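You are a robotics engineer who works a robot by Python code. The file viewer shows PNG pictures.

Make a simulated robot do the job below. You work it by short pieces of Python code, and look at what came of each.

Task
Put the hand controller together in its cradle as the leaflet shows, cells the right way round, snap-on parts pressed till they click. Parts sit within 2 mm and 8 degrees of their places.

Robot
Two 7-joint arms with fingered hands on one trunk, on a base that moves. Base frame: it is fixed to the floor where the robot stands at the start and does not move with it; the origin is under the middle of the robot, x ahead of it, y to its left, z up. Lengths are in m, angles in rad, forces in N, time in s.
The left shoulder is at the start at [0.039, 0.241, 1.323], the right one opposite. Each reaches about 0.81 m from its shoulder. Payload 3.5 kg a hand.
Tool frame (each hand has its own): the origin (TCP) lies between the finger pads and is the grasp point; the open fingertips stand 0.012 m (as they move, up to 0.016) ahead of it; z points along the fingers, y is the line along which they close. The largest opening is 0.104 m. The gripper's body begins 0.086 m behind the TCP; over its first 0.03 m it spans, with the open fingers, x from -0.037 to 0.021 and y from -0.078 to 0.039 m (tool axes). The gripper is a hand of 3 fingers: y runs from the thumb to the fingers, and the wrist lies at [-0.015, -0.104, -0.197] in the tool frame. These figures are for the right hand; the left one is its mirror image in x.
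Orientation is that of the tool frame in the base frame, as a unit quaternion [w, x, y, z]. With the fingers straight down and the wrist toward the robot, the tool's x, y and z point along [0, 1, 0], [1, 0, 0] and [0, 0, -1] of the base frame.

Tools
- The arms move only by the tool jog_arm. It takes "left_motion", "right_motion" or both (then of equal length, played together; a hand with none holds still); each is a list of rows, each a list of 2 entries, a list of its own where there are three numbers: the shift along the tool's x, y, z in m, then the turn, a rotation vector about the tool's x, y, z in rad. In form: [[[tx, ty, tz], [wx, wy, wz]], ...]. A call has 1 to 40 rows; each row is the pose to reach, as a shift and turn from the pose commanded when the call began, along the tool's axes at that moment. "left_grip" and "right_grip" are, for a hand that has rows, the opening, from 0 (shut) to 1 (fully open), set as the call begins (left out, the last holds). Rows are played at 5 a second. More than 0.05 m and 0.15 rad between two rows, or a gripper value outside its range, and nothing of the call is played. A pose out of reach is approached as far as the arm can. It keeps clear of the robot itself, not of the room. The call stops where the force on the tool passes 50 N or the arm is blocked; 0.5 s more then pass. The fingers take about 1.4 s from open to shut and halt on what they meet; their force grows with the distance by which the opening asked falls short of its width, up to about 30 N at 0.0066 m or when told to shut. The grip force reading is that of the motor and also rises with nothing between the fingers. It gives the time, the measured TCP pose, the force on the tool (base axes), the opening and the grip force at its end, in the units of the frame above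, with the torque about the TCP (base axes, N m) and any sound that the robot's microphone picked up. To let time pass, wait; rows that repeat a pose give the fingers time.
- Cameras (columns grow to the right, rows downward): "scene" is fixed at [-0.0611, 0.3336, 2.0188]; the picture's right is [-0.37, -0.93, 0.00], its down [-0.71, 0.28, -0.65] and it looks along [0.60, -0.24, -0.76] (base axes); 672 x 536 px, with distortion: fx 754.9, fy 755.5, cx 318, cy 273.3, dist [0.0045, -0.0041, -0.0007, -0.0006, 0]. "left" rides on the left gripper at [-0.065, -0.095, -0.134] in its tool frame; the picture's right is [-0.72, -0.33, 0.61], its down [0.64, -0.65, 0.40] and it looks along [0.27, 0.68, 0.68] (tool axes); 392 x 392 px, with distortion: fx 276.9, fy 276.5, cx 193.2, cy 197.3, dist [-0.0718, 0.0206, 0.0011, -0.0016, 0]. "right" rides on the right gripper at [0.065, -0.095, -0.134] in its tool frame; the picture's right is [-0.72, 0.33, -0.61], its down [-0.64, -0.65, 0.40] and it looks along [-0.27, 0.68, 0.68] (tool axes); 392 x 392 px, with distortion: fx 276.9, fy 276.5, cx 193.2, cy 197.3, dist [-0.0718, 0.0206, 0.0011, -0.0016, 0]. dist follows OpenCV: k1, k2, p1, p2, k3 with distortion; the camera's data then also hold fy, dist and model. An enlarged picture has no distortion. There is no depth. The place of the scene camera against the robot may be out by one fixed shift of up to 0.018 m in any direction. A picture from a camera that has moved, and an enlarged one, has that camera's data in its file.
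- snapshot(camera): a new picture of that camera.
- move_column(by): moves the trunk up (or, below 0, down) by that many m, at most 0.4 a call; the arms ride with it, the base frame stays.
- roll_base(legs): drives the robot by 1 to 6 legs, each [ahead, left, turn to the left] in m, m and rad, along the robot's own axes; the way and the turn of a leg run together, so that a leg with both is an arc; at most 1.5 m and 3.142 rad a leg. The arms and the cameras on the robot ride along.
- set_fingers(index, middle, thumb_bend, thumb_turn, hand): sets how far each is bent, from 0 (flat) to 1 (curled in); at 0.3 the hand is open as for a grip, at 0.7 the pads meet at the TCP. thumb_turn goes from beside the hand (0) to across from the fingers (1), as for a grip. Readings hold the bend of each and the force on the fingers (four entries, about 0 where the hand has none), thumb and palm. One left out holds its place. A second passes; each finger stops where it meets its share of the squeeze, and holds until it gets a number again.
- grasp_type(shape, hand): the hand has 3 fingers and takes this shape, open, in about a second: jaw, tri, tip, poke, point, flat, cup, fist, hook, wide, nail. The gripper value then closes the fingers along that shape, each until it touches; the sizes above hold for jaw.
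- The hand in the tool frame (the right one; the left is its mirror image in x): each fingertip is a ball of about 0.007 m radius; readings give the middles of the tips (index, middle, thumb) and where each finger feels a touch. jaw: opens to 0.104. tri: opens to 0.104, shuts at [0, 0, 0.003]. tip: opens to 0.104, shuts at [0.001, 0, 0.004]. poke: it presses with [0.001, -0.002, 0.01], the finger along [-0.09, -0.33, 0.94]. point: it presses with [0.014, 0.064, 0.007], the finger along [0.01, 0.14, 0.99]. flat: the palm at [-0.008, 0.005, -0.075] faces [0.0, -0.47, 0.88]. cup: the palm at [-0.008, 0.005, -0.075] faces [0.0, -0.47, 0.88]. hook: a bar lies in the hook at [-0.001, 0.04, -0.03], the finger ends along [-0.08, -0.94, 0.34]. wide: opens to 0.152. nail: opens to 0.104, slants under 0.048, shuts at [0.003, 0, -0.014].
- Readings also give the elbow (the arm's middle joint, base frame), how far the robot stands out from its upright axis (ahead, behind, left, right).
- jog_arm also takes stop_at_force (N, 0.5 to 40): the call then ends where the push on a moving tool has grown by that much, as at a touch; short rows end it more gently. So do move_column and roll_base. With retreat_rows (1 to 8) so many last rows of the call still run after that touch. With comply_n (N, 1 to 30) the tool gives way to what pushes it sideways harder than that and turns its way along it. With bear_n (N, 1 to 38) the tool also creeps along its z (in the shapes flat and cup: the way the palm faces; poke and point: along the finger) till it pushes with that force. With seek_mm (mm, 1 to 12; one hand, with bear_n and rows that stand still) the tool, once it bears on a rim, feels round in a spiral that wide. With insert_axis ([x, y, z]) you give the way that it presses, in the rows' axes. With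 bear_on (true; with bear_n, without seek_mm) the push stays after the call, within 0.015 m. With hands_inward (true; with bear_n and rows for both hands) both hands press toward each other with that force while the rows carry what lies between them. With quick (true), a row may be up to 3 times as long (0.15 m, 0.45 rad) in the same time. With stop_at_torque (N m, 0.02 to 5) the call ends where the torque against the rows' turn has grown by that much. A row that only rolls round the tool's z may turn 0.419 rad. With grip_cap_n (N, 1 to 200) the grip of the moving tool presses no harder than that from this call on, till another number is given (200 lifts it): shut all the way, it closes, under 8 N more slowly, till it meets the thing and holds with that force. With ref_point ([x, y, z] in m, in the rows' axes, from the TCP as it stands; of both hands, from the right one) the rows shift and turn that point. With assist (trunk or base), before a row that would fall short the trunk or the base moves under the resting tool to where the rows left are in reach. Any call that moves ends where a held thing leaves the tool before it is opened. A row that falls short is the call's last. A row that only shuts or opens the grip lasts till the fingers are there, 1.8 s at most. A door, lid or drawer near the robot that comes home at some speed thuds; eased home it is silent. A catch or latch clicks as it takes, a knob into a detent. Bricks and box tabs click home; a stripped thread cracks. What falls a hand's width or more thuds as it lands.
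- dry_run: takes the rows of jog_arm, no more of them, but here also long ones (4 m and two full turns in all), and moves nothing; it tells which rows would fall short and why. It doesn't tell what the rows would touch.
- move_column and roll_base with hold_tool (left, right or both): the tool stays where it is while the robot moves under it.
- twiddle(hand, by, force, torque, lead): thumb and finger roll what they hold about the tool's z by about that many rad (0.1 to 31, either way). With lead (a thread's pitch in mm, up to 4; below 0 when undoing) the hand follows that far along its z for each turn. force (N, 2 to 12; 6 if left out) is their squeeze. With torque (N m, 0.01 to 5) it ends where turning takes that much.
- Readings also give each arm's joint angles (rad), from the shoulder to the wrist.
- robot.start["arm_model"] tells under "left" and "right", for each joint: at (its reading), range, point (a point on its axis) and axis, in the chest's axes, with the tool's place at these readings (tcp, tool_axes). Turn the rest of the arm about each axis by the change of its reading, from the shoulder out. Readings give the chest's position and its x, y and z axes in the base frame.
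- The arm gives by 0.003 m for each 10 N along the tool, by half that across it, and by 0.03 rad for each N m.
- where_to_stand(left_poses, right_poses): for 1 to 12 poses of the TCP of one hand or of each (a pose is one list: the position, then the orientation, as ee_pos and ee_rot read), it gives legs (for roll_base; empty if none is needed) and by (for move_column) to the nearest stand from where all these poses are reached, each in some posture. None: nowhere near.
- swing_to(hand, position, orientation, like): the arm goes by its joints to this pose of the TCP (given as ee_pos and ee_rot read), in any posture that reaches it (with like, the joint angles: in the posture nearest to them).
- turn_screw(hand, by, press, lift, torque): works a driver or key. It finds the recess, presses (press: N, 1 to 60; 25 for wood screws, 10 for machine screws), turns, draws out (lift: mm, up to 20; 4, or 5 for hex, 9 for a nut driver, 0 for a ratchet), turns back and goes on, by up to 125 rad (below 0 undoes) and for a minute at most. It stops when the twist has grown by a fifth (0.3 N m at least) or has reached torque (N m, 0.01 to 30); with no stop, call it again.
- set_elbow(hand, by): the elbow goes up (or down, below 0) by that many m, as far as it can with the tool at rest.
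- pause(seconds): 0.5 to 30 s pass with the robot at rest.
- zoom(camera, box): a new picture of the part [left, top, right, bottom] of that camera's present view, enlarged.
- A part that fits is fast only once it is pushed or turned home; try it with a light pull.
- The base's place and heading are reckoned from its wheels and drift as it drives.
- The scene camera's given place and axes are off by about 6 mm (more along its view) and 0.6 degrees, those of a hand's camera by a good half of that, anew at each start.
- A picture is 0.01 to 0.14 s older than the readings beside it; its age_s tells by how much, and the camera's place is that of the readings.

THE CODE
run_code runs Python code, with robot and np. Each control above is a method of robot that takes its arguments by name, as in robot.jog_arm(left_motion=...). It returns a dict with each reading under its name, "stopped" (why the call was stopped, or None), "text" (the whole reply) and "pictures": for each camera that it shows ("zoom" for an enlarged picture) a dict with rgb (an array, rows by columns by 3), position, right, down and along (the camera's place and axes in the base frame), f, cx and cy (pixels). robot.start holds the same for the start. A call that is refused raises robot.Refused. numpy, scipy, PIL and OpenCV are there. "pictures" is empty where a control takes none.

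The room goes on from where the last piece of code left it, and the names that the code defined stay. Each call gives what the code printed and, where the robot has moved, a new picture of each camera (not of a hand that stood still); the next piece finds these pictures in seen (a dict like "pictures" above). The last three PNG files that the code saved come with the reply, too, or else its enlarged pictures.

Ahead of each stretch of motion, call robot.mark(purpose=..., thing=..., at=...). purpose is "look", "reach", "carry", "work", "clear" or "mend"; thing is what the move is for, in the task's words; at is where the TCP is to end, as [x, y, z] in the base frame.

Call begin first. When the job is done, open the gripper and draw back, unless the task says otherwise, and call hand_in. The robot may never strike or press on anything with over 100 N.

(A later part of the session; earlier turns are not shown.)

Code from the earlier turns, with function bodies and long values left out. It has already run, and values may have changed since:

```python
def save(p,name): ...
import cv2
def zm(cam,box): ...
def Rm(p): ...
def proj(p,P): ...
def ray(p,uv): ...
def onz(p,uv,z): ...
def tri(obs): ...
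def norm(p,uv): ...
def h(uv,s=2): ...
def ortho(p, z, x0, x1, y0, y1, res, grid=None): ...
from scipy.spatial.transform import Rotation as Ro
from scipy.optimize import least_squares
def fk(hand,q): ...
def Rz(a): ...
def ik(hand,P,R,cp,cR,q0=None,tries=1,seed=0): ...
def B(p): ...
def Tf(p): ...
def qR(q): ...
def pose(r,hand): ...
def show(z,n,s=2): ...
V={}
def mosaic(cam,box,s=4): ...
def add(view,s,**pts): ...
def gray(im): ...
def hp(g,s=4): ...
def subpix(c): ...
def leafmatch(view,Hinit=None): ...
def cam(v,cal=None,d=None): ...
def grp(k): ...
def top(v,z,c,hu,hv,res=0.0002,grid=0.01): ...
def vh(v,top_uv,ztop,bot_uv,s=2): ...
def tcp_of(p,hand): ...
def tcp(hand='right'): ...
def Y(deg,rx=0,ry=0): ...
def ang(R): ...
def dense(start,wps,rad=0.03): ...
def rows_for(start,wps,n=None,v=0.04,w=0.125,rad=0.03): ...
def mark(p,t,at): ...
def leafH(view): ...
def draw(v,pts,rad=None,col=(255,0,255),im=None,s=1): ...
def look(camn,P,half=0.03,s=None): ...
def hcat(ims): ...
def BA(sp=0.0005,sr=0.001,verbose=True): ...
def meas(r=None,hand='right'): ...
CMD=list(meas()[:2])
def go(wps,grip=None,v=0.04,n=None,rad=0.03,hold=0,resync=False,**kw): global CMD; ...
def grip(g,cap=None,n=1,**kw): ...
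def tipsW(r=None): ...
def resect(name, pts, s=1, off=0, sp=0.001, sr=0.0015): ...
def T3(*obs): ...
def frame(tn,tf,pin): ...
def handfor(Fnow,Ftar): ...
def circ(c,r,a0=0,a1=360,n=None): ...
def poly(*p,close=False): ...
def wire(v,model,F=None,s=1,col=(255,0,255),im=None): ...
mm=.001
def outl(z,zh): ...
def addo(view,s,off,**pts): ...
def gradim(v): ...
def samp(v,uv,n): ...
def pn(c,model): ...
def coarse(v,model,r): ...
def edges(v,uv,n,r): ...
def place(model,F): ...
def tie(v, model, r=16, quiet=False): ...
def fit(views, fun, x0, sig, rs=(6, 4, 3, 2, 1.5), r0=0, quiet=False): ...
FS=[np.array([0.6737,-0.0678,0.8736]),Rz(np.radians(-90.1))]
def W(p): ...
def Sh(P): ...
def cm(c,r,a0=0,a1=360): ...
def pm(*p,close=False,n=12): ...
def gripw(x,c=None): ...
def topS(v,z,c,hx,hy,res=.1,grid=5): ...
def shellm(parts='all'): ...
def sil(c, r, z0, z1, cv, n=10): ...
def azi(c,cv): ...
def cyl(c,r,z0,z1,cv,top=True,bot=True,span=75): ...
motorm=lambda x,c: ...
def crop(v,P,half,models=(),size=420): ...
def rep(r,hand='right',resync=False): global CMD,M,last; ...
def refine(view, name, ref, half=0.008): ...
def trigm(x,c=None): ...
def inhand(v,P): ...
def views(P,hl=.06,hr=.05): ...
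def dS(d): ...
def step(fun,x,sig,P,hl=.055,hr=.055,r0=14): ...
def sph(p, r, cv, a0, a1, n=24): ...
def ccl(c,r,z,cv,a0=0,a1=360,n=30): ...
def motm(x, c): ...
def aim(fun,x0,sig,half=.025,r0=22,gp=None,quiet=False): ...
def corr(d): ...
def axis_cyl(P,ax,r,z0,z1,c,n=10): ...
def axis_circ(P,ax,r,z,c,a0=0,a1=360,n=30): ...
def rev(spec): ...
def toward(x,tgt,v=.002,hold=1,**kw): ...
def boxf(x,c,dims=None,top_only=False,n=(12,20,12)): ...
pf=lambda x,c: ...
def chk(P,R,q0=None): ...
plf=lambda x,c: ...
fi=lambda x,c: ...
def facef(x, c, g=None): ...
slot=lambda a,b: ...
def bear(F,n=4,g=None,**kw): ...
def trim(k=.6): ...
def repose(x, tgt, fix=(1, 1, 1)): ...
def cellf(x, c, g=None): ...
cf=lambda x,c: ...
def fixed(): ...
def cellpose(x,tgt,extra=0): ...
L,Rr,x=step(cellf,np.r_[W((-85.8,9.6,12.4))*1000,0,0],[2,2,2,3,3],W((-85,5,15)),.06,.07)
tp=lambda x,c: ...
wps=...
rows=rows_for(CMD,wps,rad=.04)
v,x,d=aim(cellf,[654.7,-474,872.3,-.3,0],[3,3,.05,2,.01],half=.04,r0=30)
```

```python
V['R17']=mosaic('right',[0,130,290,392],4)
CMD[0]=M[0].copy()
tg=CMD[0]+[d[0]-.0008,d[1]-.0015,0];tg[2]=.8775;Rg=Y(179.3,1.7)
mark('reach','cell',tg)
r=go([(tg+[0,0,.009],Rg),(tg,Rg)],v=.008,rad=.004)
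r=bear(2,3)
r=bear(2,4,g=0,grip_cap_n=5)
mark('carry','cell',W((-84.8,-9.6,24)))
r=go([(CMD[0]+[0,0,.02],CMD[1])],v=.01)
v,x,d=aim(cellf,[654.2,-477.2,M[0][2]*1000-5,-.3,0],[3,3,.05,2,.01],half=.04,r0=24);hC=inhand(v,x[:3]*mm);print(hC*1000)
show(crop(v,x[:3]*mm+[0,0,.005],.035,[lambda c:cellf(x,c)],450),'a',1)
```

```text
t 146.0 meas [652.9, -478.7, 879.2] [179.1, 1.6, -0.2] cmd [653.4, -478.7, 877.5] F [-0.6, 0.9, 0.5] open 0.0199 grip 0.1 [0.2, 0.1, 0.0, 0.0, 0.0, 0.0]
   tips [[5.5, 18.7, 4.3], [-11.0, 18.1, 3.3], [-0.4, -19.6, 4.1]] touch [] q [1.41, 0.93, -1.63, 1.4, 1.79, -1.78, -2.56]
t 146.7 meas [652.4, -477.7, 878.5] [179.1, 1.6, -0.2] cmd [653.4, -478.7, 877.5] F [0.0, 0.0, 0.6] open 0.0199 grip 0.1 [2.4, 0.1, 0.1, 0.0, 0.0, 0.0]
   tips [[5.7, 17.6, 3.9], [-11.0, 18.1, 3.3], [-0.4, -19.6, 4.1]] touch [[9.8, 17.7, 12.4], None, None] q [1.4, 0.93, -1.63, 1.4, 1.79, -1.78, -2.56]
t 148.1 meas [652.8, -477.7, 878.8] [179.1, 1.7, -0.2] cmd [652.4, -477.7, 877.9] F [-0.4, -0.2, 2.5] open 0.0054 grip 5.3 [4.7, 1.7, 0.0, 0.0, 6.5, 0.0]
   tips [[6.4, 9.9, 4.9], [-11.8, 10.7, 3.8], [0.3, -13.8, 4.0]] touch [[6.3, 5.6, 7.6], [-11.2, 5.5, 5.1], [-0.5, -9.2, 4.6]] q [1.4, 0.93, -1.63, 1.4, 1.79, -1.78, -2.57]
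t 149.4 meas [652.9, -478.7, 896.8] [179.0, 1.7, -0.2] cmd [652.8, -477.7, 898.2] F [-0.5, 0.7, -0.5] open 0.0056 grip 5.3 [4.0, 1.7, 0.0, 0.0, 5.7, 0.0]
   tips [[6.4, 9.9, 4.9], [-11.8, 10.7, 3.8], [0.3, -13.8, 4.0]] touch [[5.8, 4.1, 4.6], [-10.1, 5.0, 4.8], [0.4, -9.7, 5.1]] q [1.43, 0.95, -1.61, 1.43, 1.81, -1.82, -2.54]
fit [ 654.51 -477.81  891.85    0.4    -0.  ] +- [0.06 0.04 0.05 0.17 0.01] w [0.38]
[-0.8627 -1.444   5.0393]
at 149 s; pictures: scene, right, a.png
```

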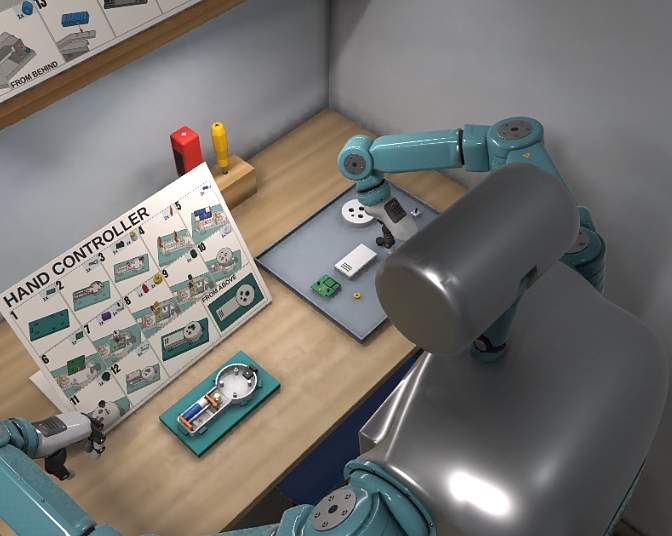

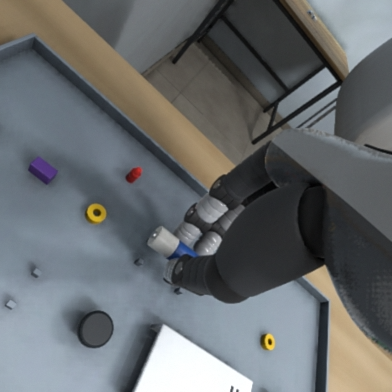

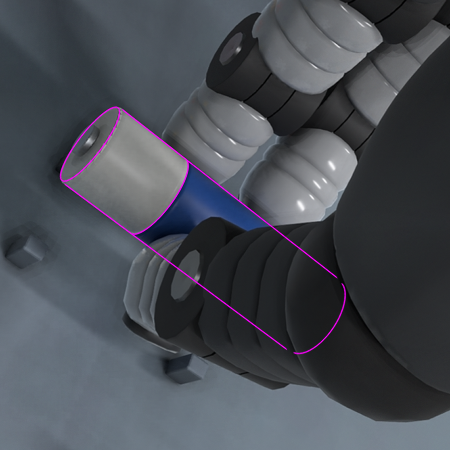

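```python
trim()
Rt=Y(-.5,-10);Pt=W((-84.8,-9.7,35))-Rt@hC
wps=[((0.655,-0.47,0.93),Y(172,1.7)),((0.66,-0.42,0.945),Y(125,1.7)),((0.668,-0.24,0.945),Y(55,0)),(Pt+[0,0,.022],Rt),(Pt,Rt)]
r=go(wps,rad=.03)
P0=M[0]+M[1]@hC
L,Rr,x=step(cellf,[*P0*1000,180.9,0],[2,2,2,3,3],W((-85,-5,20)),.06,.07,r0=20)
def fixed():
    return sum([place(pm((1.9,14.9,0),(-1.9,14.9,0),(-1.9,-14.9,0),(1.9,-14.9,0),close=True,n=20),(W(p),FS[1])) for p in [(-57.1,.55,20.25),(-113.45,.15,20.3)]],[])
show(hcat([crop(v,W((-85,-8,22)),.042,[lambda c:cellf(x,c),fixed(),shellm()],550) for v in (L,Rr)]),'a',1)
```

```text
t 155.4 meas [663.8, 19.4, 914.3] [-0.4, -10.2, 0.3] cmd [664.7, 17.9, 913.8] F [0.8, -0.9, 0.1] open 0.0079 grip 4.6 [3.7, 1.9, 0.0, 0.0, 5.2, 0.0]
   tips [[6.4, 9.9, 4.9], [-11.8, 10.7, 3.8], [-0.2, -13.8, 3.0]] touch [[5.9, 5.3, 5.5], [-10.7, 5.2, 5.1], [-0.1, -9.2, 5.4]] q [1.23, -0.18, -1.6, 1.49, 0.31, -1.73, 1.69]
tie left [2. 0.] q 0.55 d [-0.   0.3  0.4 -0.1 -0.   0.9] rms 0.45
tie right [-8.  7.] q 0.36 d [ 0.9 -0.2  1.5 -0.6  1.6  0.5] rms 0.63
fit [663.14  19.39 909.73 181.82  -0.59] +- [0.04 0.05 0.05 0.13 0.13] w [0.4, 0.37]
  in shell [-87.17 -10.71  36.13]
at 155 s; pictures: scene, right, a.png
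```

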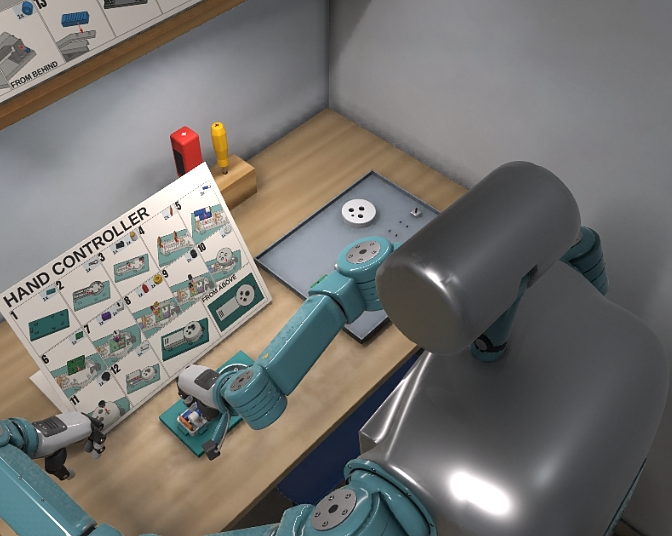

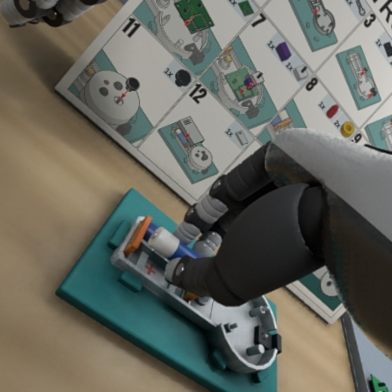

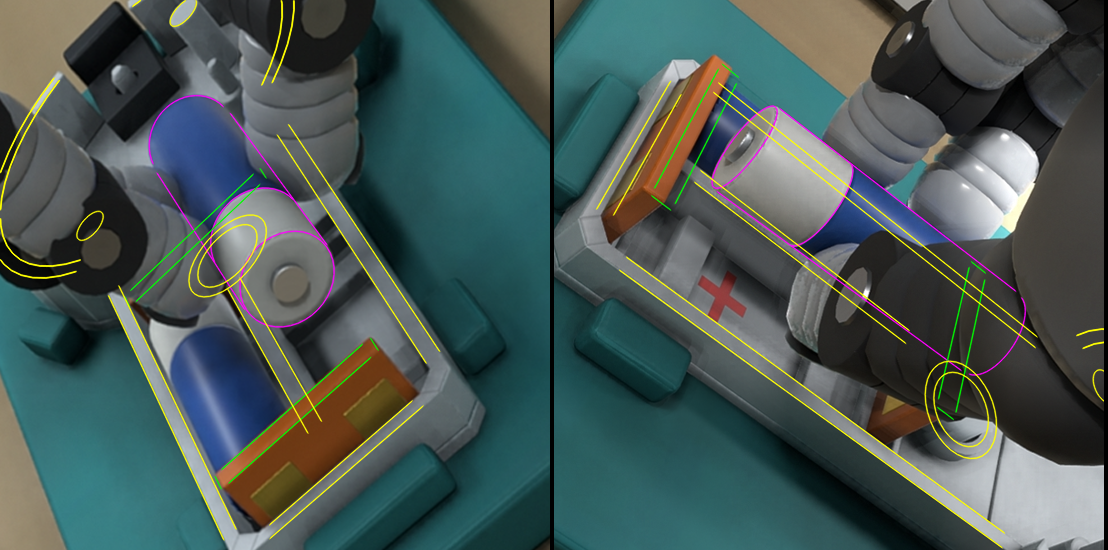

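```python
def lugm():
    o=[]
    for n,a,b,yw in [('lT',6.2,24,0),('lTN',15,6.5,0),('lTF',15,6.5,0)]: pass
    return o
def refm():
    o=[]
    for w in [21,18.5,-18.5,-21]: o+=pm((-113,w+.2,10.4),(-32,w,10.4),n=40)
    o+=pm((-118.8,-16,10.4),(-118.8,16,10.4),n=30)+pm((-116.15,-15,10.4),(-116.15,15,10.4),n=20)
    o+=[cm((-.6,0,15.1),r,a,b) for r in (35.84,33.3) for a,b in[(17,80),(80,140),(-80,-17),(-140,-80)]]*3
    o=place(o,FS)+fixed()+place([cm((-44.25,.15,19.45),4.55)],FS)
    return o+EXTRA
EXTRA=place([cm((-19.7,17,15.2),3.1),cm((14.35,-17,15.1),3.1)],FS)
def views(P,hl=.06,hr=.05):
    L=look('left',P,hl);L['d']=np.array([.3,.5,.45,.2,1,.4])*mm;tie(L,refm(),8,quiet=True)
    Rr=look('right',P,hr,5);T,R=tcp_of(Rr,'right');Rr['d']=np.r_[M[0]-T,0,0,0];tie(Rr,refm(),14)
    return L,Rr
L,Rr,x=step(cellf,x,[2,2,2,3,3],W((-85,-5,20)),.06,.08,r0=20)
show(hcat([crop(v,W((-85,-8,22)),.05,[lambda c:cellf(x,c),refm()],550) for v in (L,Rr)]),'a',1)
```

```text
tie right [-2.  0.] q 0.53 d [ 2.1 -1.9 -0.3 -1.6  0.9 -0.4] rms 0.62
fit [663.35  17.86 908.95 181.72  -0.46] +- [0.05 0.05 0.05 0.14 0.14] w [0.38, 0.4]
  in shell [-85.64 -10.5   35.35]
at 155 s; pictures: a.png
```

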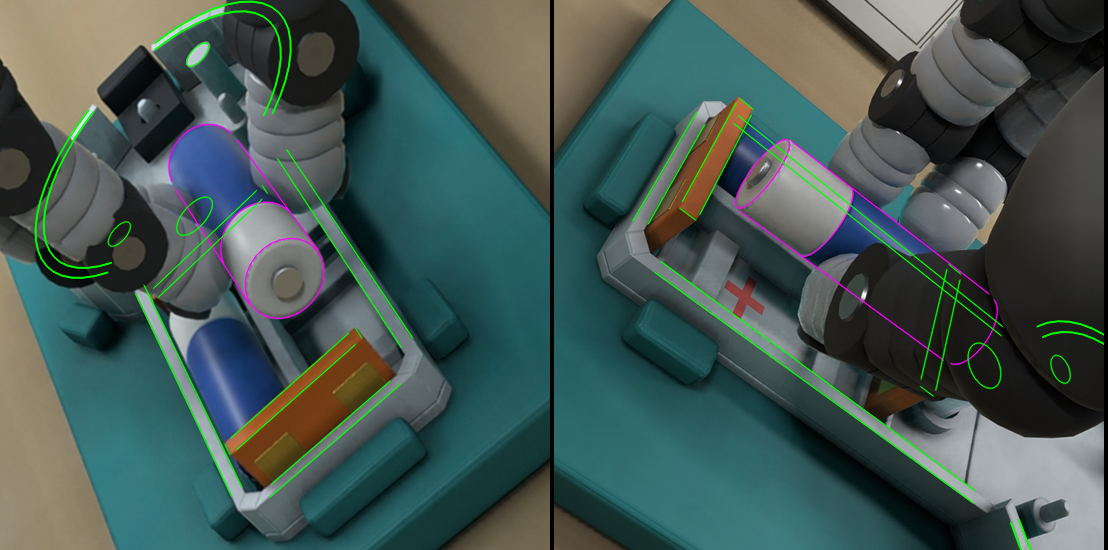

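```python
trim()
xx=x.copy();xx[3]-=180;xx[4]*=-1
H1=cellpose(xx,(-84.6,-9.9,30));H2=(H1[0]-[0,0,.0065],H1[1])
r=go([H1,H2],v=.004,rad=.002,hold=1)
L,Rr,x=step(cellf,np.r_[W((-84.6,-9.7,23.5))*1000,180,0],[2,2,2,3,3],W((-85,-5,15)),.06,.08)
show(hcat([crop(v,W((-85,-8,18)),.04,[lambda c:cellf(x,c),fixed()],480) for v in (L,Rr)]),'a',1)
```

```text
t 156.7 meas [664.6, 16.9, 903.1] [-2.3, -10.3, -0.3] cmd [664.8, 17.7, 902.3] F [0.2, -0.3, 0.3] open 0.0079 grip 5.6 [3.5, 1.9, 0.1, 0.1, 5.3, 0.1]
   tips [[6.4, 9.9, 4.9], [-11.8, 10.7, 3.8], [-0.2, -13.8, 3.0]] touch [[6.3, 5.9, 5.1], [-11.7, 4.1, 5.0], [0.5, -9.0, 5.7]] q [1.21, -0.2, -1.61, 1.45, 0.29, -1.73, 1.71]
tie right [3. 2.] q 0.55 d [ 0.4 -0.1 -0.3 -1.5  0.5 -0.9] rms 0.60
fit [663.86  16.32 897.75 179.85   0.11] +- [0.04 0.05 0.05 0.13 0.13] w [0.48, 0.44]
  in shell [-84.11  -9.99  24.15]
at 157 s; pictures: scene, right, a.png
```

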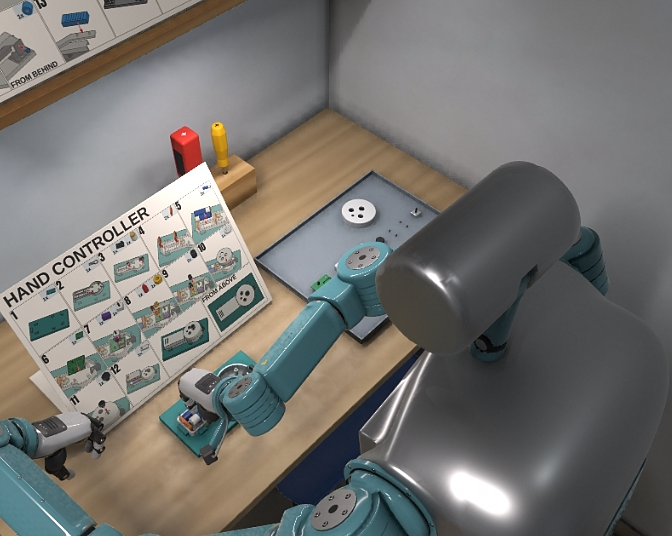

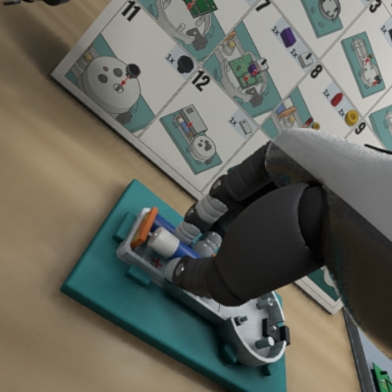

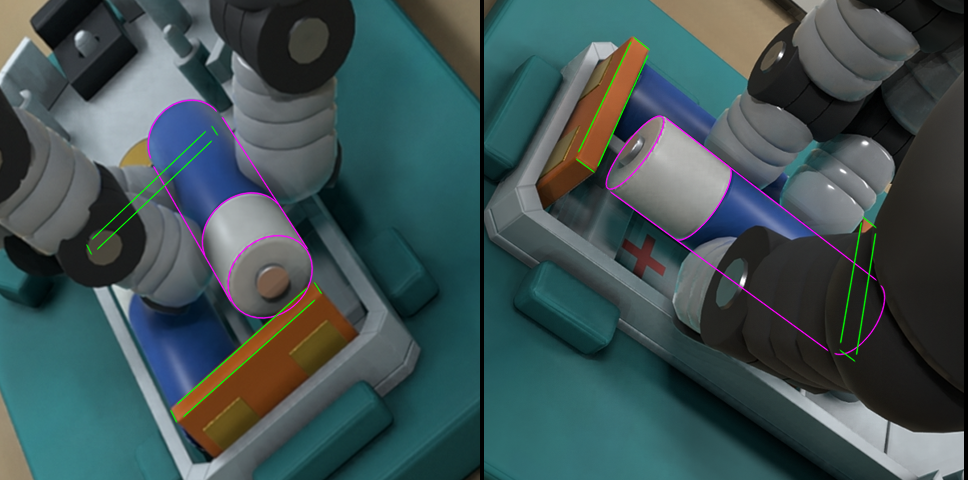

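```python
r=go([(CMD[0]+dS((-.6,0.1,-1.5)),CMD[1])],v=.001)
r=bear(1.5,4)
L,Rr,x=step(cellf,np.r_[W((-84.6,-9.7,21.5))*1000,180,0],[2,2,2,3,3],W((-85,-5,15)),.06,.08)
show(hcat([crop(v,W((-85,-8,18)),.04,[lambda c:cellf(x,c),fixed()],400) for v in (L,Rr)]),'a',1)
```

```text
t 157.6 meas [664.7, 17.0, 902.1] [-2.3, -10.4, -0.3] cmd [664.9, 18.3, 900.8] F [0.6, -0.1, 0.7] open 0.0087 grip 5.6 [4.1, 1.6, 0.1, 0.0, 5.7, 0.1]
   tips [[6.7, 8.0, 4.3], [-11.8, 10.7, 3.8], [-1.2, -14.4, 3.1]] touch [[6.0, 3.5, 5.2], [-11.4, 4.8, 5.1], [-0.6, -9.4, 4.3]] q [1.21, -0.2, -1.61, 1.44, 0.29, -1.73, 1.71]
t 158.6 meas [665.7, 17.8, 900.0] [-2.3, -10.4, -0.3] cmd [664.9, 18.3, 900.8] F [-0.2, 0.1, -0.2] open 0.0091 grip 5.4 [3.7, 1.2, 0.0, 0.0, 5.2, 0.0]
   tips [[5.6, 9.1, 4.1], [-11.1, 9.8, 3.6], [-0.4, -14.6, 2.8]] touch [[6.4, 4.2, 5.3], [-10.9, 5.7, 4.1], [0.3, -9.1, 3.6]] q [1.21, -0.2, -1.61, 1.44, 0.29, -1.72, 1.71]
tie right [4. 0.] q 0.52 d [-0.1  0.1 -0.5 -0.4  1.1 -0.7] rms 0.61
fit [663.94  17.41 894.75 180.44  -1.55] +- [0.04 0.05 0.05 0.12 0.13] w [0.46, 0.45]
  in shell [-85.19  -9.91  21.15]
at 159 s; pictures: scene, right, a.png
```

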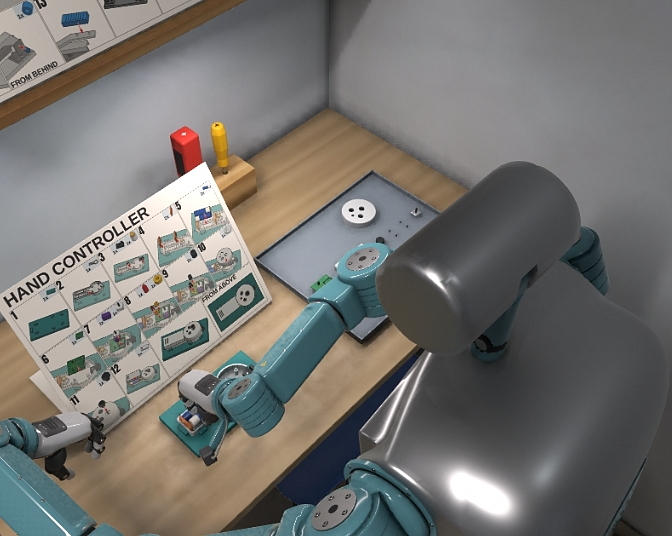

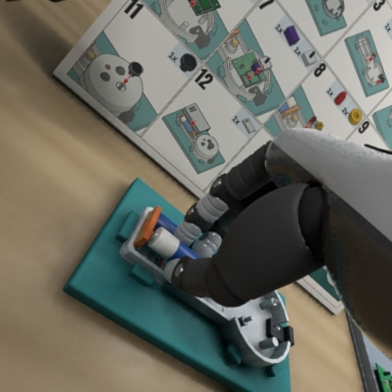

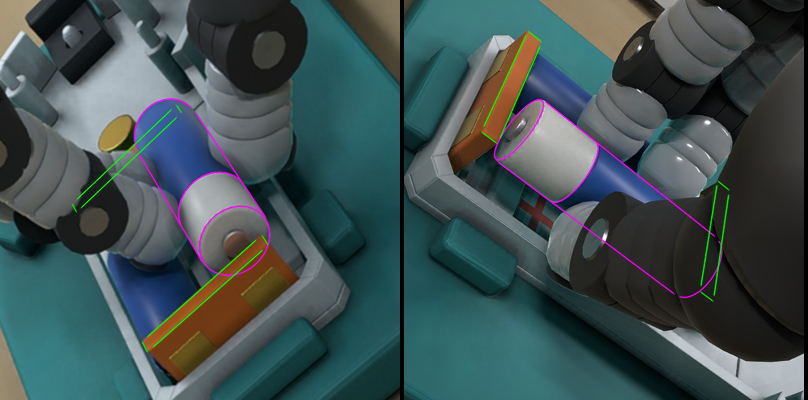

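```python
r=go([(CMD[0]+dS((.6,0,-.4)),CMD[1])],v=.001)
r=bear(1.5,3)
mark('clear','cell',CMD[0]+[0,0,.035])
r=go([(CMD[0]+[0,-.0005,.0005],CMD[1])],grip=0.17,n=2,hold=1)
r=go([(CMD[0]+[0,0,.02],CMD[1]),(CMD[0]+[0.01,-.05,.045],Y(0,-1))],v=.02,rad=.01)
L,Rr,x=step(cellf,np.r_[W((-84.8,-9.7,12.4))*1000,180,0],[2,2,2,3,3],W((-85,0,15)),.06,.07)
show(hcat([crop(v,W((-85,0,14)),.04,[lambda c:cellf(x,c),fixed()],520) for v in (L,Rr)]),'a',1)
```

```text
t 159.4 meas [665.7, 15.5, 898.3] [-2.4, -10.4, -0.3] cmd [665.7, 17.2, 899.2] F [-0.2, 0.1, 0.0] open 0.0091 grip 4.9 [3.7, 1.2, 0.0, 0.0, 5.1, 0.0]
   tips [[5.6, 9.1, 4.1], [-11.1, 9.8, 3.6], [-0.4, -14.6, 2.8]] touch [[5.9, 4.2, 5.1], [-11.0, 5.1, 4.9], [0.4, -8.1, 4.1]] q [1.2, -0.2, -1.61, 1.44, 0.28, -1.72, 1.71]
t 160.1 meas [666.4, 15.9, 898.1] [-2.4, -10.4, -0.3] cmd [665.7, 17.2, 899.2] F [0.2, -0.3, 0.2] open 0.0091 grip 4.6 [3.9, 1.6, 0.0, 0.1, 5.2, 0.1]
   tips [[5.6, 9.1, 4.1], [-11.1, 9.8, 3.6], [-0.4, -14.6, 2.8]] touch [[6.4, 4.1, 5.1], [-10.3, 6.1, 5.8], [-0.3, -9.0, 4.1]] q [1.2, -0.2, -1.61, 1.44, 0.28, -1.72, 1.71]
t 162.1 meas [664.7, 16.7, 897.1] [-2.4, -10.4, -0.3] cmd [666.4, 15.4, 898.2] F [-2.3, 0.3, 2.1] open 0.0172 grip 0.0 [1.1, 0.9, 0.0, 0.0, 0.1, 0.1]
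   tips [[5.4, 12.8, 3.1], [-11.4, 15.2, 3.0], [-1.4, -18.1, 2.8]] touch [[10.3, 14.1, 10.5], [-11.2, 17.3, 9.2], None] q [1.2, -0.2, -1.61, 1.44, 0.28, -1.72, 1.72]
t 163.7 meas [675.5, -33.3, 944.0] [0.1, -1.1, 0.2] cmd [676.4, -34.6, 943.2] F [1.0, -0.3, 0.7] open 0.0163 grip 0.1 [0.0, 0.0, 0.0, 0.0, 0.0, 0.0]
   tips [[6.1, 15.0, 3.7], [-11.2, 15.4, 4.1], [0.4, -17.8, 3.3]] touch [] q [1.32, 0.01, -1.48, 1.66, 0.55, -1.74, 1.61]
tie right [ 2. -6.] q 0.65 d [-0.8 -0.6 -0.7 -2.2 -0.4  4.4] rms 0.54
fit [664.39  16.49 886.01 181.63   0.59] +- [0.03 0.04 0.06 0.1  0.16] w [0.61, 0.54]
  in shell [-84.27  -9.46  12.41]
at 164 s; pictures: scene, right, a.png
```

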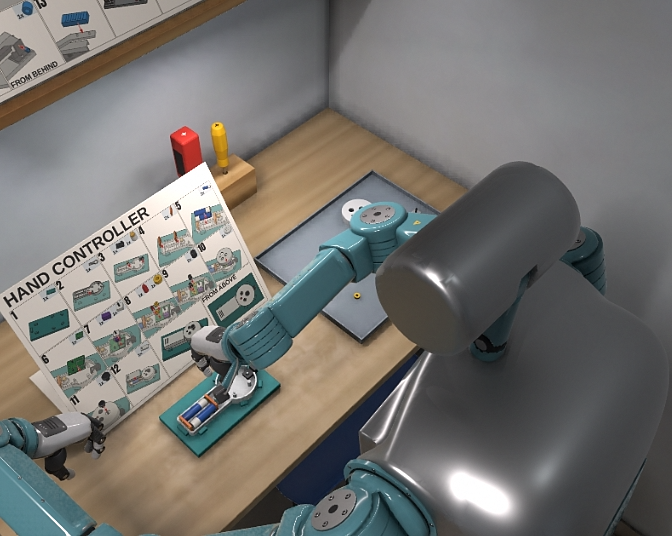

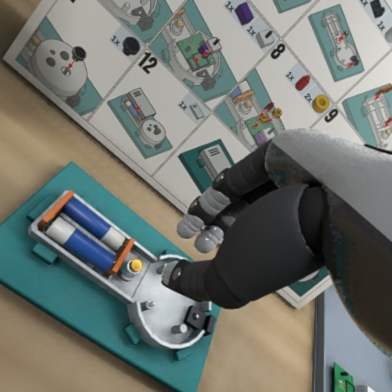

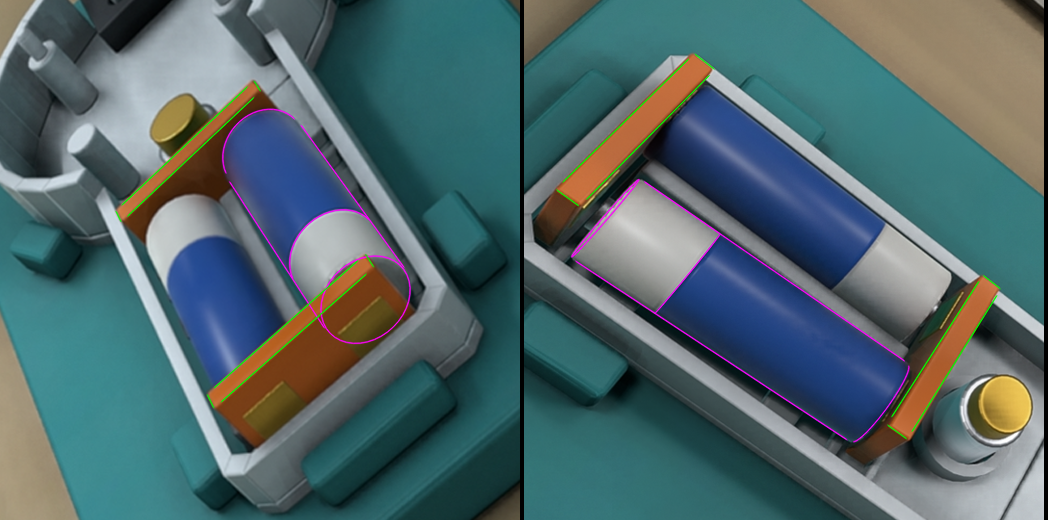

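```python
XC2=x.copy()
def refit_shell():
    v=look('scene',W((-40,0,10)),.09,6);v['d']=np.zeros(6);m=[(l-FS[0])@FS[1] for l in refm()]
    xs=fit([v],lambda x,c:place(m,(np.r_[x[:2]*mm,FS[0][2]],Rz(np.radians(x[2])))),[*FS[0][:2]*1000,np.degrees(np.arctan2(FS[1][1,0],FS[1][0,0]))],[1,1,.5],rs=(3,2,1.5),r0=5);return xs
refit_shell()
def boardf(x,c,g=None):
    # x: middle between the two holes (top face) u,v,z, yaw, roll, pitch
    g=g if g is not None else BG
    R=Rz(np.radians(x[3]-90))@Ro.from_rotvec(np.radians([x[4],x[5],0])).as_matrix()
    o=pm((g[0],g[2],0),(g[1],g[2],0),(g[1],-g[2],0),(g[0],-g[2],0),close=True,n=36)+[cm((17.03,17,0),g[3]),cm((-17.03,-17,0),g[3])]
    return place(o,(np.array(x[:3])*mm,R))
vb=[V['C'],V['R12b'],V['R2'],V['R3']]
xb=fit(vb,lambda x,c:boardf(x,c,x[6:]),[713.7,-337.1,873.6,-.3,0,0,20.5,-21,20.5,2.3],[1,1,1,2,.1,.1,1,1,1,1],rs=(5,4,3,2,1.5))
FB=(xb[:3]*mm,Rz(np.radians(xb[3]-90)))
FS0=FS;FS=list(FB)
a=hcat([topS(V['R12b'],0,(0,0),25,25),topS(V['C'],0,(0,0),25,25),topS(V['R2'],0,(0,0),25,25)]);FS=FS0
def side(v,T,R,xo):
    ys=np.arange(-60,60,.12);zs=np.arange(-45,16,.12);Yy,Zz=np.meshgrid(ys,zs)
    uv=proj(cam(v),np.stack([np.full_like(Yy,xo),Yy,Zz],-1)*mm@R.T+T).astype(np.float32);im=cv2.remap(v['rgb'],uv[...,0],uv[...,1],cv2.INTER_CUBIC)
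    for y in range(-55,60,5):
        for z in range(-40,16,5): cv2.drawMarker(im,(int((y+60)/.12),int((z+45)/.12)),(255,0,255),cv2.MARKER_CROSS,5,1);cv2.putText(im,str(z),(1,int((z+45)/.12)+4),0,.4,(255,255,0))
        cv2.putText(im,str(y),(int((y+60)/.12)-10,11),0,.4,(255,255,0))
    return im
show(a,'a',1);show(side(V['L8'],np.array([.6838,-.0169,.8871]),Y(2.13,-4.93,-.37),3),'b',1)
```

```text
fit [674.07 -67.57 -90.33] +- [0.04 0.04 0.04] w [0.61]
fit [ 713.39 -337.12  874.08   -0.31    0.03   -0.03   20.65  -21.4    20.94
    2.35] +- [0.04 0.04 0.06 0.07 0.09 0.09 0.08 0.05 0.03 0.03] w [0.7, 0.7, 0.71, 0.27]
at 164 s; pictures: a.png, b.png
```

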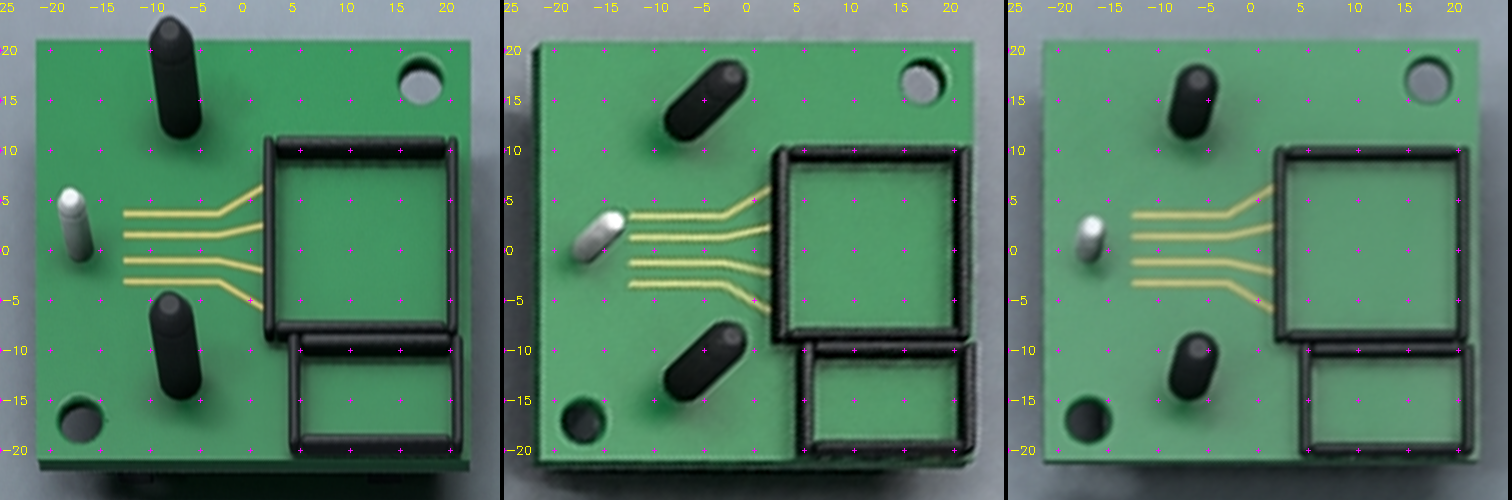

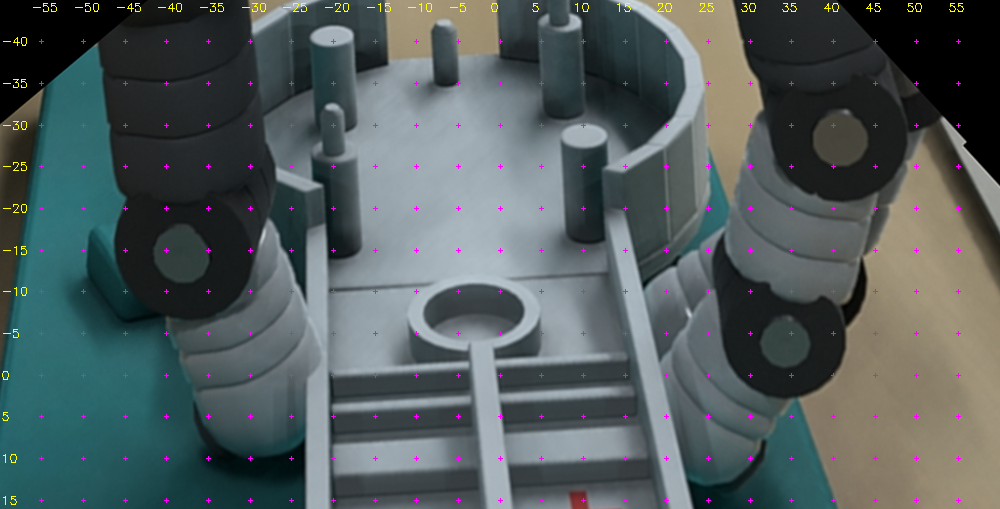

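```python
FS=[np.array([0.67395,-0.0677,0.8736]),Rz(np.radians(-90.3))]
EXTRA=place([cm((-19.7,17,15.2),3.1),cm((14.35,-17,15.1),3.1)],FS)
BG=(22.0,-21.4,20.94,2.35)
def boardf(x,c,g=None):
    R=Rz(np.radians(x[3]-90))@Ro.from_rotvec(np.radians([x[4],x[5],0])).as_matrix()
    o=pm((22,20.94,0),(-21.4,20.94,0),(-21.4,-20.94,0),(22,-20.94,0),close=True,n=36)+[cm((17.03,17,0),2.35),cm((-17.03,-17,0),2.35)]*2
    for y in (3.5,1.45,-1.1,-3.15): pass
    return place(o,(np.array(x[:3])*mm,R))
trim()
mark('reach','circuit board',(0.7134,-0.336,0.877))
r=go([((0.70,-0.2,0.94),Y(-.3,0)),((0.714,-0.336,0.935),Y(-.3,0)),((0.714,-0.336,0.90),Y(-.3,0))],grip=.47,rad=.025)
v,x,d=aim(boardf,[713.4,-337.1,874.0,-.3,0,0],[3,3,.05,2,.01,.01],half=.04,r0=26);print(d*1000)
show(crop(v,x[:3]*mm+[0,0,.005],.04,[lambda c:boardf(x,c)],500),'a',1)
```

```text
t 166.3 meas [713.1, -336.1, 899.4] [-0.5, -0.0, 0.0] cmd [714.0, -336.0, 900.0] F [0.3, 0.2, 0.4] open 0.0473 grip 0.1 [0.1, 0.1, 0.0, 0.0, 0.0, 0.1]
   tips [[5.8, 31.2, 3.9], [-10.7, 31.2, 4.2], [0.4, -33.0, 2.9]] touch [] q [1.18, 0.99, -1.44, 2.12, 0.55, -1.28, 1.36]
fit [ 714.65 -337.97  874.04   -0.07    0.     -0.  ] +- [0.04 0.03 0.05 0.06 0.01 0.01] w [0.49]
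[  1.5803  -1.8758 -25.3368]
at 166 s; pictures: scene, right, a.png
```

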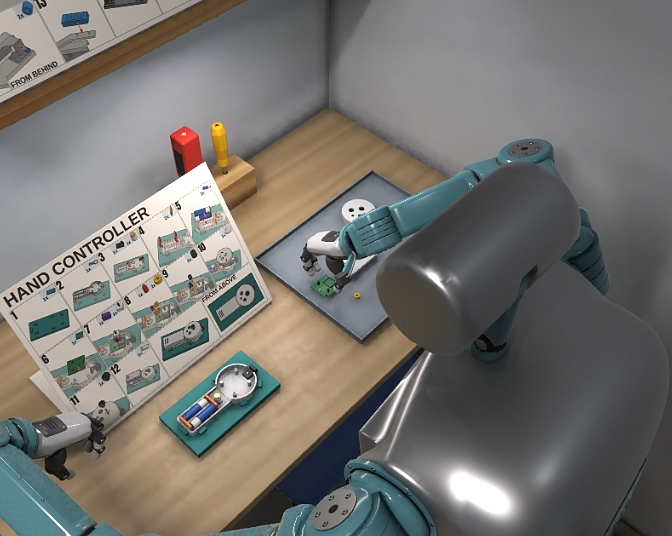

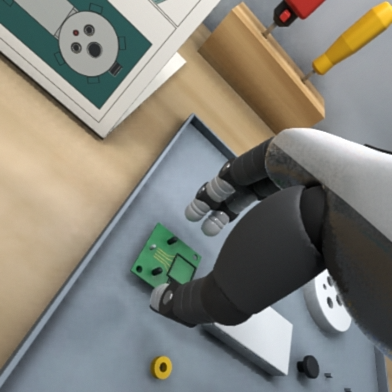

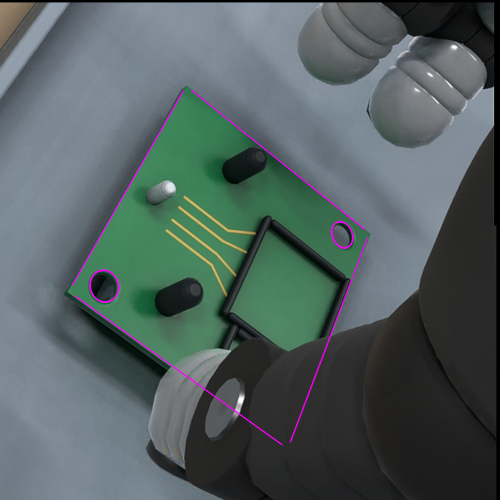

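```python
CMD[0]=M[0].copy()
tg=CMD[0]+[d[0]-.0002,d[1]+.0015,0];tg[2]=.8778;Rg=Y(-.1,0)
r=go([(tg+[0,0,.009],Rg),(tg,Rg)],v=.008,rad=.004)
r=bear(2.5,4)
r=bear(2.5,4,g=0,grip_cap_n=5)
mark('carry','circuit board',W((-2.7,0,24)))
r=go([(CMD[0]+[0,0,.015],CMD[1])],v=.008)
v,x,d=aim(boardf,[M[0][0]*1000,-337.6,M[0][2]*1000-3.5,-.3,0,0],[3,3,.05,2,3,3],half=.04,r0=24);hB=inhand(v,x[:3]*mm);print(hB*1000)
vl=look('left',M[0],.04)
show(hcat([crop(v,x[:3]*mm+[0,0,.005],.04,[lambda c:boardf(x,c)],450),crop(vl,M[0],.045,[],450)]),'a',1)
```

```text
t 167.6 meas [716.0, -336.3, 876.3] [0.0, -0.2, 0.0] cmd [714.5, -336.5, 877.8] F [-0.1, -1.2, 0.8] open 0.0473 grip 0.0 [0.5, 0.7, 0.0, 0.0, 0.3, 0.0]
   tips [[5.8, 31.2, 3.9], [-10.7, 31.2, 4.2], [0.4, -33.0, 2.9]] touch [[10.4, 34.0, 11.7], [-6.8, 30.3, 12.1], [3.4, -37.3, 11.8]] q [1.13, 0.97, -1.45, 2.07, 0.5, -1.23, 1.36]
t 168.6 meas [715.5, -336.4, 876.1] [0.1, -0.0, 0.0] cmd [714.5, -336.5, 877.8] F [0.3, -0.0, 2.1] open 0.0497 grip 0.0 [1.8, 0.1, 0.2, 0.0, 0.0, 0.0]
   tips [[5.8, 31.2, 3.9], [-10.9, 31.4, 2.9], [0.4, -33.0, 2.9]] touch [[9.9, 33.0, 11.8], None, None] q [1.13, 0.97, -1.45, 2.07, 0.5, -1.23, 1.36]
t 170.0 meas [715.5, -336.2, 876.1] [-0.0, -0.2, 0.2] cmd [715.5, -336.4, 875.3] F [0.8, -0.1, 2.6] open 0.0373 grip 4.9 [4.8, 1.7, 0.0, 0.1, 5.7, 0.1]
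   tips [[6.3, 25.1, 3.7], [-11.3, 26.3, 3.1], [-0.5, -28.4, 2.7]] touch [[6.7, 21.5, 7.4], [-11.0, 19.5, 3.9], [0.3, -23.6, 4.5]] q [1.13, 0.97, -1.45, 2.07, 0.5, -1.23, 1.36]
t 171.2 meas [714.4, -336.7, 890.6] [0.1, -0.1, 0.0] cmd [715.5, -336.2, 890.3] F [-0.2, -0.8, 1.1] open 0.0312 grip 3.5 [2.3, 0.5, 0.0, 0.0, 3.0, 0.0]
   tips [[6.3, 21.8, 3.9], [-10.9, 21.8, 3.6], [0.4, -25.0, 2.8]] touch [[6.1, 15.9, 4.9], [-10.7, 15.8, 4.8], [3.0, -20.6, 3.9]] q [1.15, 0.98, -1.43, 2.1, 0.53, -1.26, 1.35]
fit [ 710.98 -337.46  887.06   -1.11   -1.76    0.16] +- [0.07 0.07 0.05 0.24 0.19 0.23] w [0.17]
[-0.7633 -3.4365  3.5001]
at 171 s; pictures: scene, right, a.png
```

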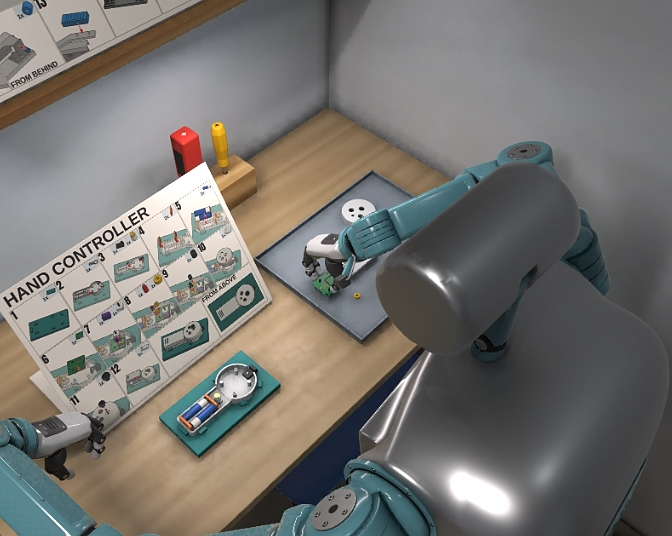

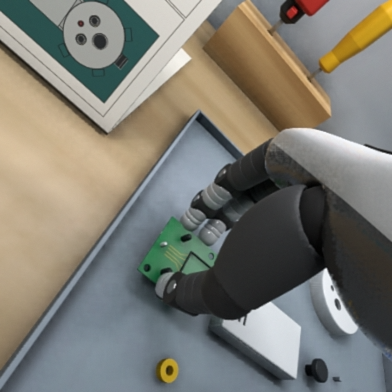

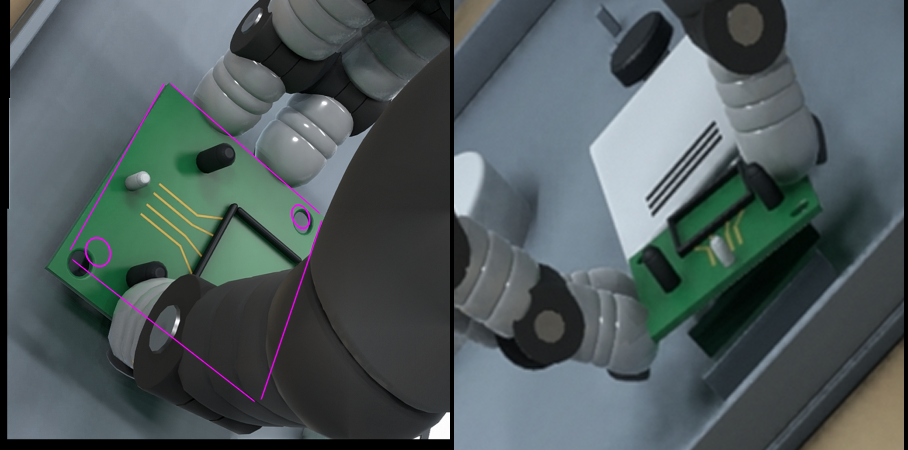

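```python
T,R=tcp_of(v,'right')
c=cam(v);uv=proj(c,x[:3]*mm+[0,0,.005]);w=.04*c['f']/((x[:3]*mm+[0,0,.005]-c['position'])@c['along']);s=450/(2*w)
toV=lambda p:(np.array(p)-225)/s+uv
mod=np.array([(-21.4,20.94,0),(-21.4,-20.94,0),(-17.03,-17,0),(17.03,17,0),(22,20.94,0)])*mm
px=np.array([toV(p) for p in [(169,83),(46,268),(80,262),(303,221),(323,216)]])
def bp(x): return mod@(Rz(np.radians(x[3]-90))@Ro.from_rotvec(np.radians([x[4],x[5],0])).as_matrix()).T+np.array(x[:3])*mm
so=least_squares(lambda x:(proj(c,bp(x))-px).ravel(),[709,-337,884,0,10,0]);print(so.x,so.fun.round(1))
x=fit([v],boardf,so.x,[2,2,2,2,3,3],rs=(4,3,2,1.5));print(inhand(v,x[:3]*mm)*1000)
x=fit([v,vl],boardf,x,[2,2,2,2,3,3],rs=(4,3,2,1.5));print(inhand(v,x[:3]*mm)*1000)
show(hcat([crop(v,x[:3]*mm+[0,0,.005],.04,[lambda c:boardf(x,c)],600),crop(vl,M[0],.04,[lambda c:boardf(x,c)],600)]),'a',1)
```

```text
[ 711.8209 -338.6267  881.864    -0.9863   10.8205    0.0417] [-0.1 -0.5  1.7 -0.9 -1.1  1.5 -4.6 -3.3  4.1  3.1]
fit [ 711.17 -338.25  883.     -1.34    9.68   -0.06] +- [0.23 0.15 0.37 0.07 0.3  0.25] w [0.43]
[-1.5483 -3.2491  7.5615]
fit [ 710.96 -338.19  883.37   -1.53    9.52   -0.5 ] +- [0.05 0.03 0.07 0.06 0.15 0.14] w [0.49, 0.25]
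[-1.4861 -3.4593  7.1901]
at 171 s; pictures: a.png
```

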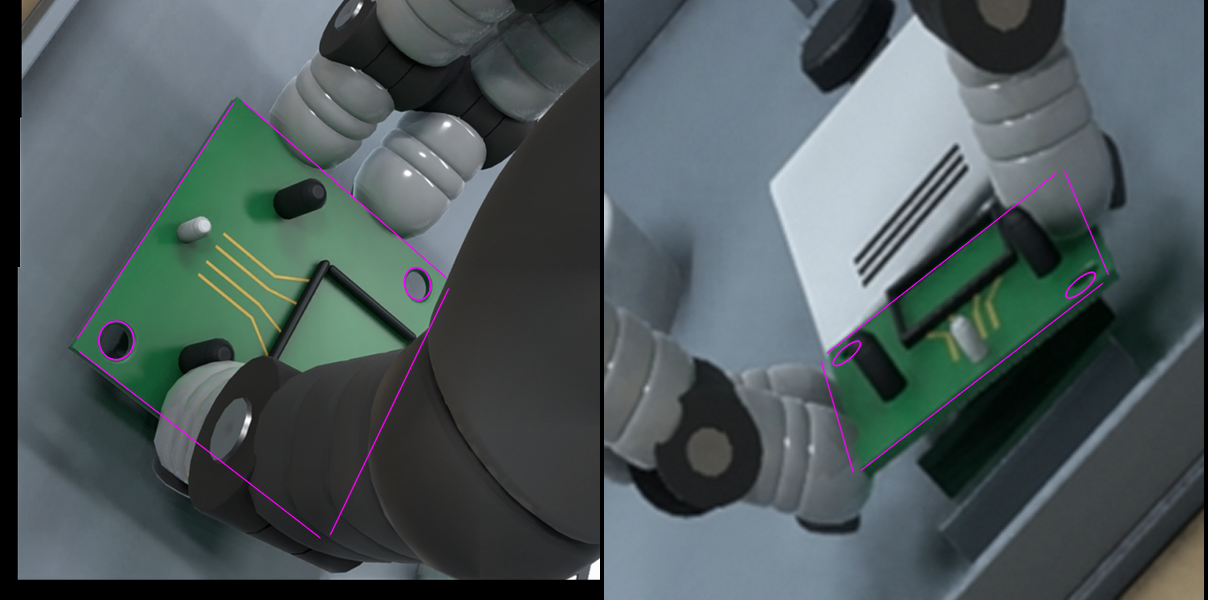

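```python
def partR(x): return Rz(np.radians(x[3]-90))@Ro.from_rotvec(np.radians([x[4],x[5],0])).as_matrix()
trim()
x=fit([v],boardf,x,[2,2,2,2,3,3],rs=(3,2,1.5),quiet=True)
h0=inhand(v,x[:3]*mm);R0h=tcp_of(v,'right')[1].T@partR(x)
Hh=handfor((x[:3]*mm,partR(x)),(np.array([.7146,-.338,.881]),Rz(np.radians(-90.3))))
r=go([Hh],v=.004,n=5,hold=3)
def track(fun,hp_,Rh,half=.04,sig=(2,2,2,3,3,3)):
    v=look('right',M[0]+M[1]@hp_,half,6);T,R=tcp_of(v,'right');v['d']=np.zeros(6);Rp=R@Rh
    yaw=np.degrees(np.arctan2(Rp[1,0],Rp[0,0]))+90;rv=np.degrees(Ro.from_matrix(Rz(np.radians(yaw-90)).T@Rp).as_rotvec())
    x=fit([v],fun,[*(T+R@hp_)*1000,yaw,rv[0],rv[1]],sig,r0=14)
    print('  in hand',(inhand(v,x[:3]*mm)*1000).round(2),'was',(hp_*1000).round(2),'turned',np.degrees(Ro.from_matrix(Rh.T@R.T@partR(x)).as_rotvec()).round(1));return v,x
v,x=track(boardf,h0,R0h)
show(crop(v,x[:3]*mm+[0,0,.005],.04,[lambda c:boardf(x,c)],500),'a',1)
```

```text
t 172.9 meas [720.2, -336.0, 887.9] [1.1, 9.1, 0.9] cmd [719.7, -336.4, 887.1] F [0.2, -0.3, -0.1] open 0.0311 grip 3.5 [2.7, 0.4, 0.0, 0.1, 3.5, 0.1]
   tips [[6.3, 21.8, 3.9], [-10.9, 21.8, 3.6], [0.4, -25.0, 2.8]] touch [[6.6, 17.2, 4.4], [-11.6, 16.1, 5.2], [3.1, -20.7, 3.6]] q [1.21, 0.94, -1.41, 1.96, 0.78, -1.25, 1.19]
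fit [ 714.03 -336.24  883.5    -0.74   -1.63    0.6 ] +- [0.15 0.12 0.35 0.05 0.25 0.2 ] w [0.5]
  in hand [-0.15 -4.79  4.79] was [-1.39 -3.64  6.89] turned [-1.6  0.5 -0.3]
at 173 s; pictures: scene, right, a.png
```

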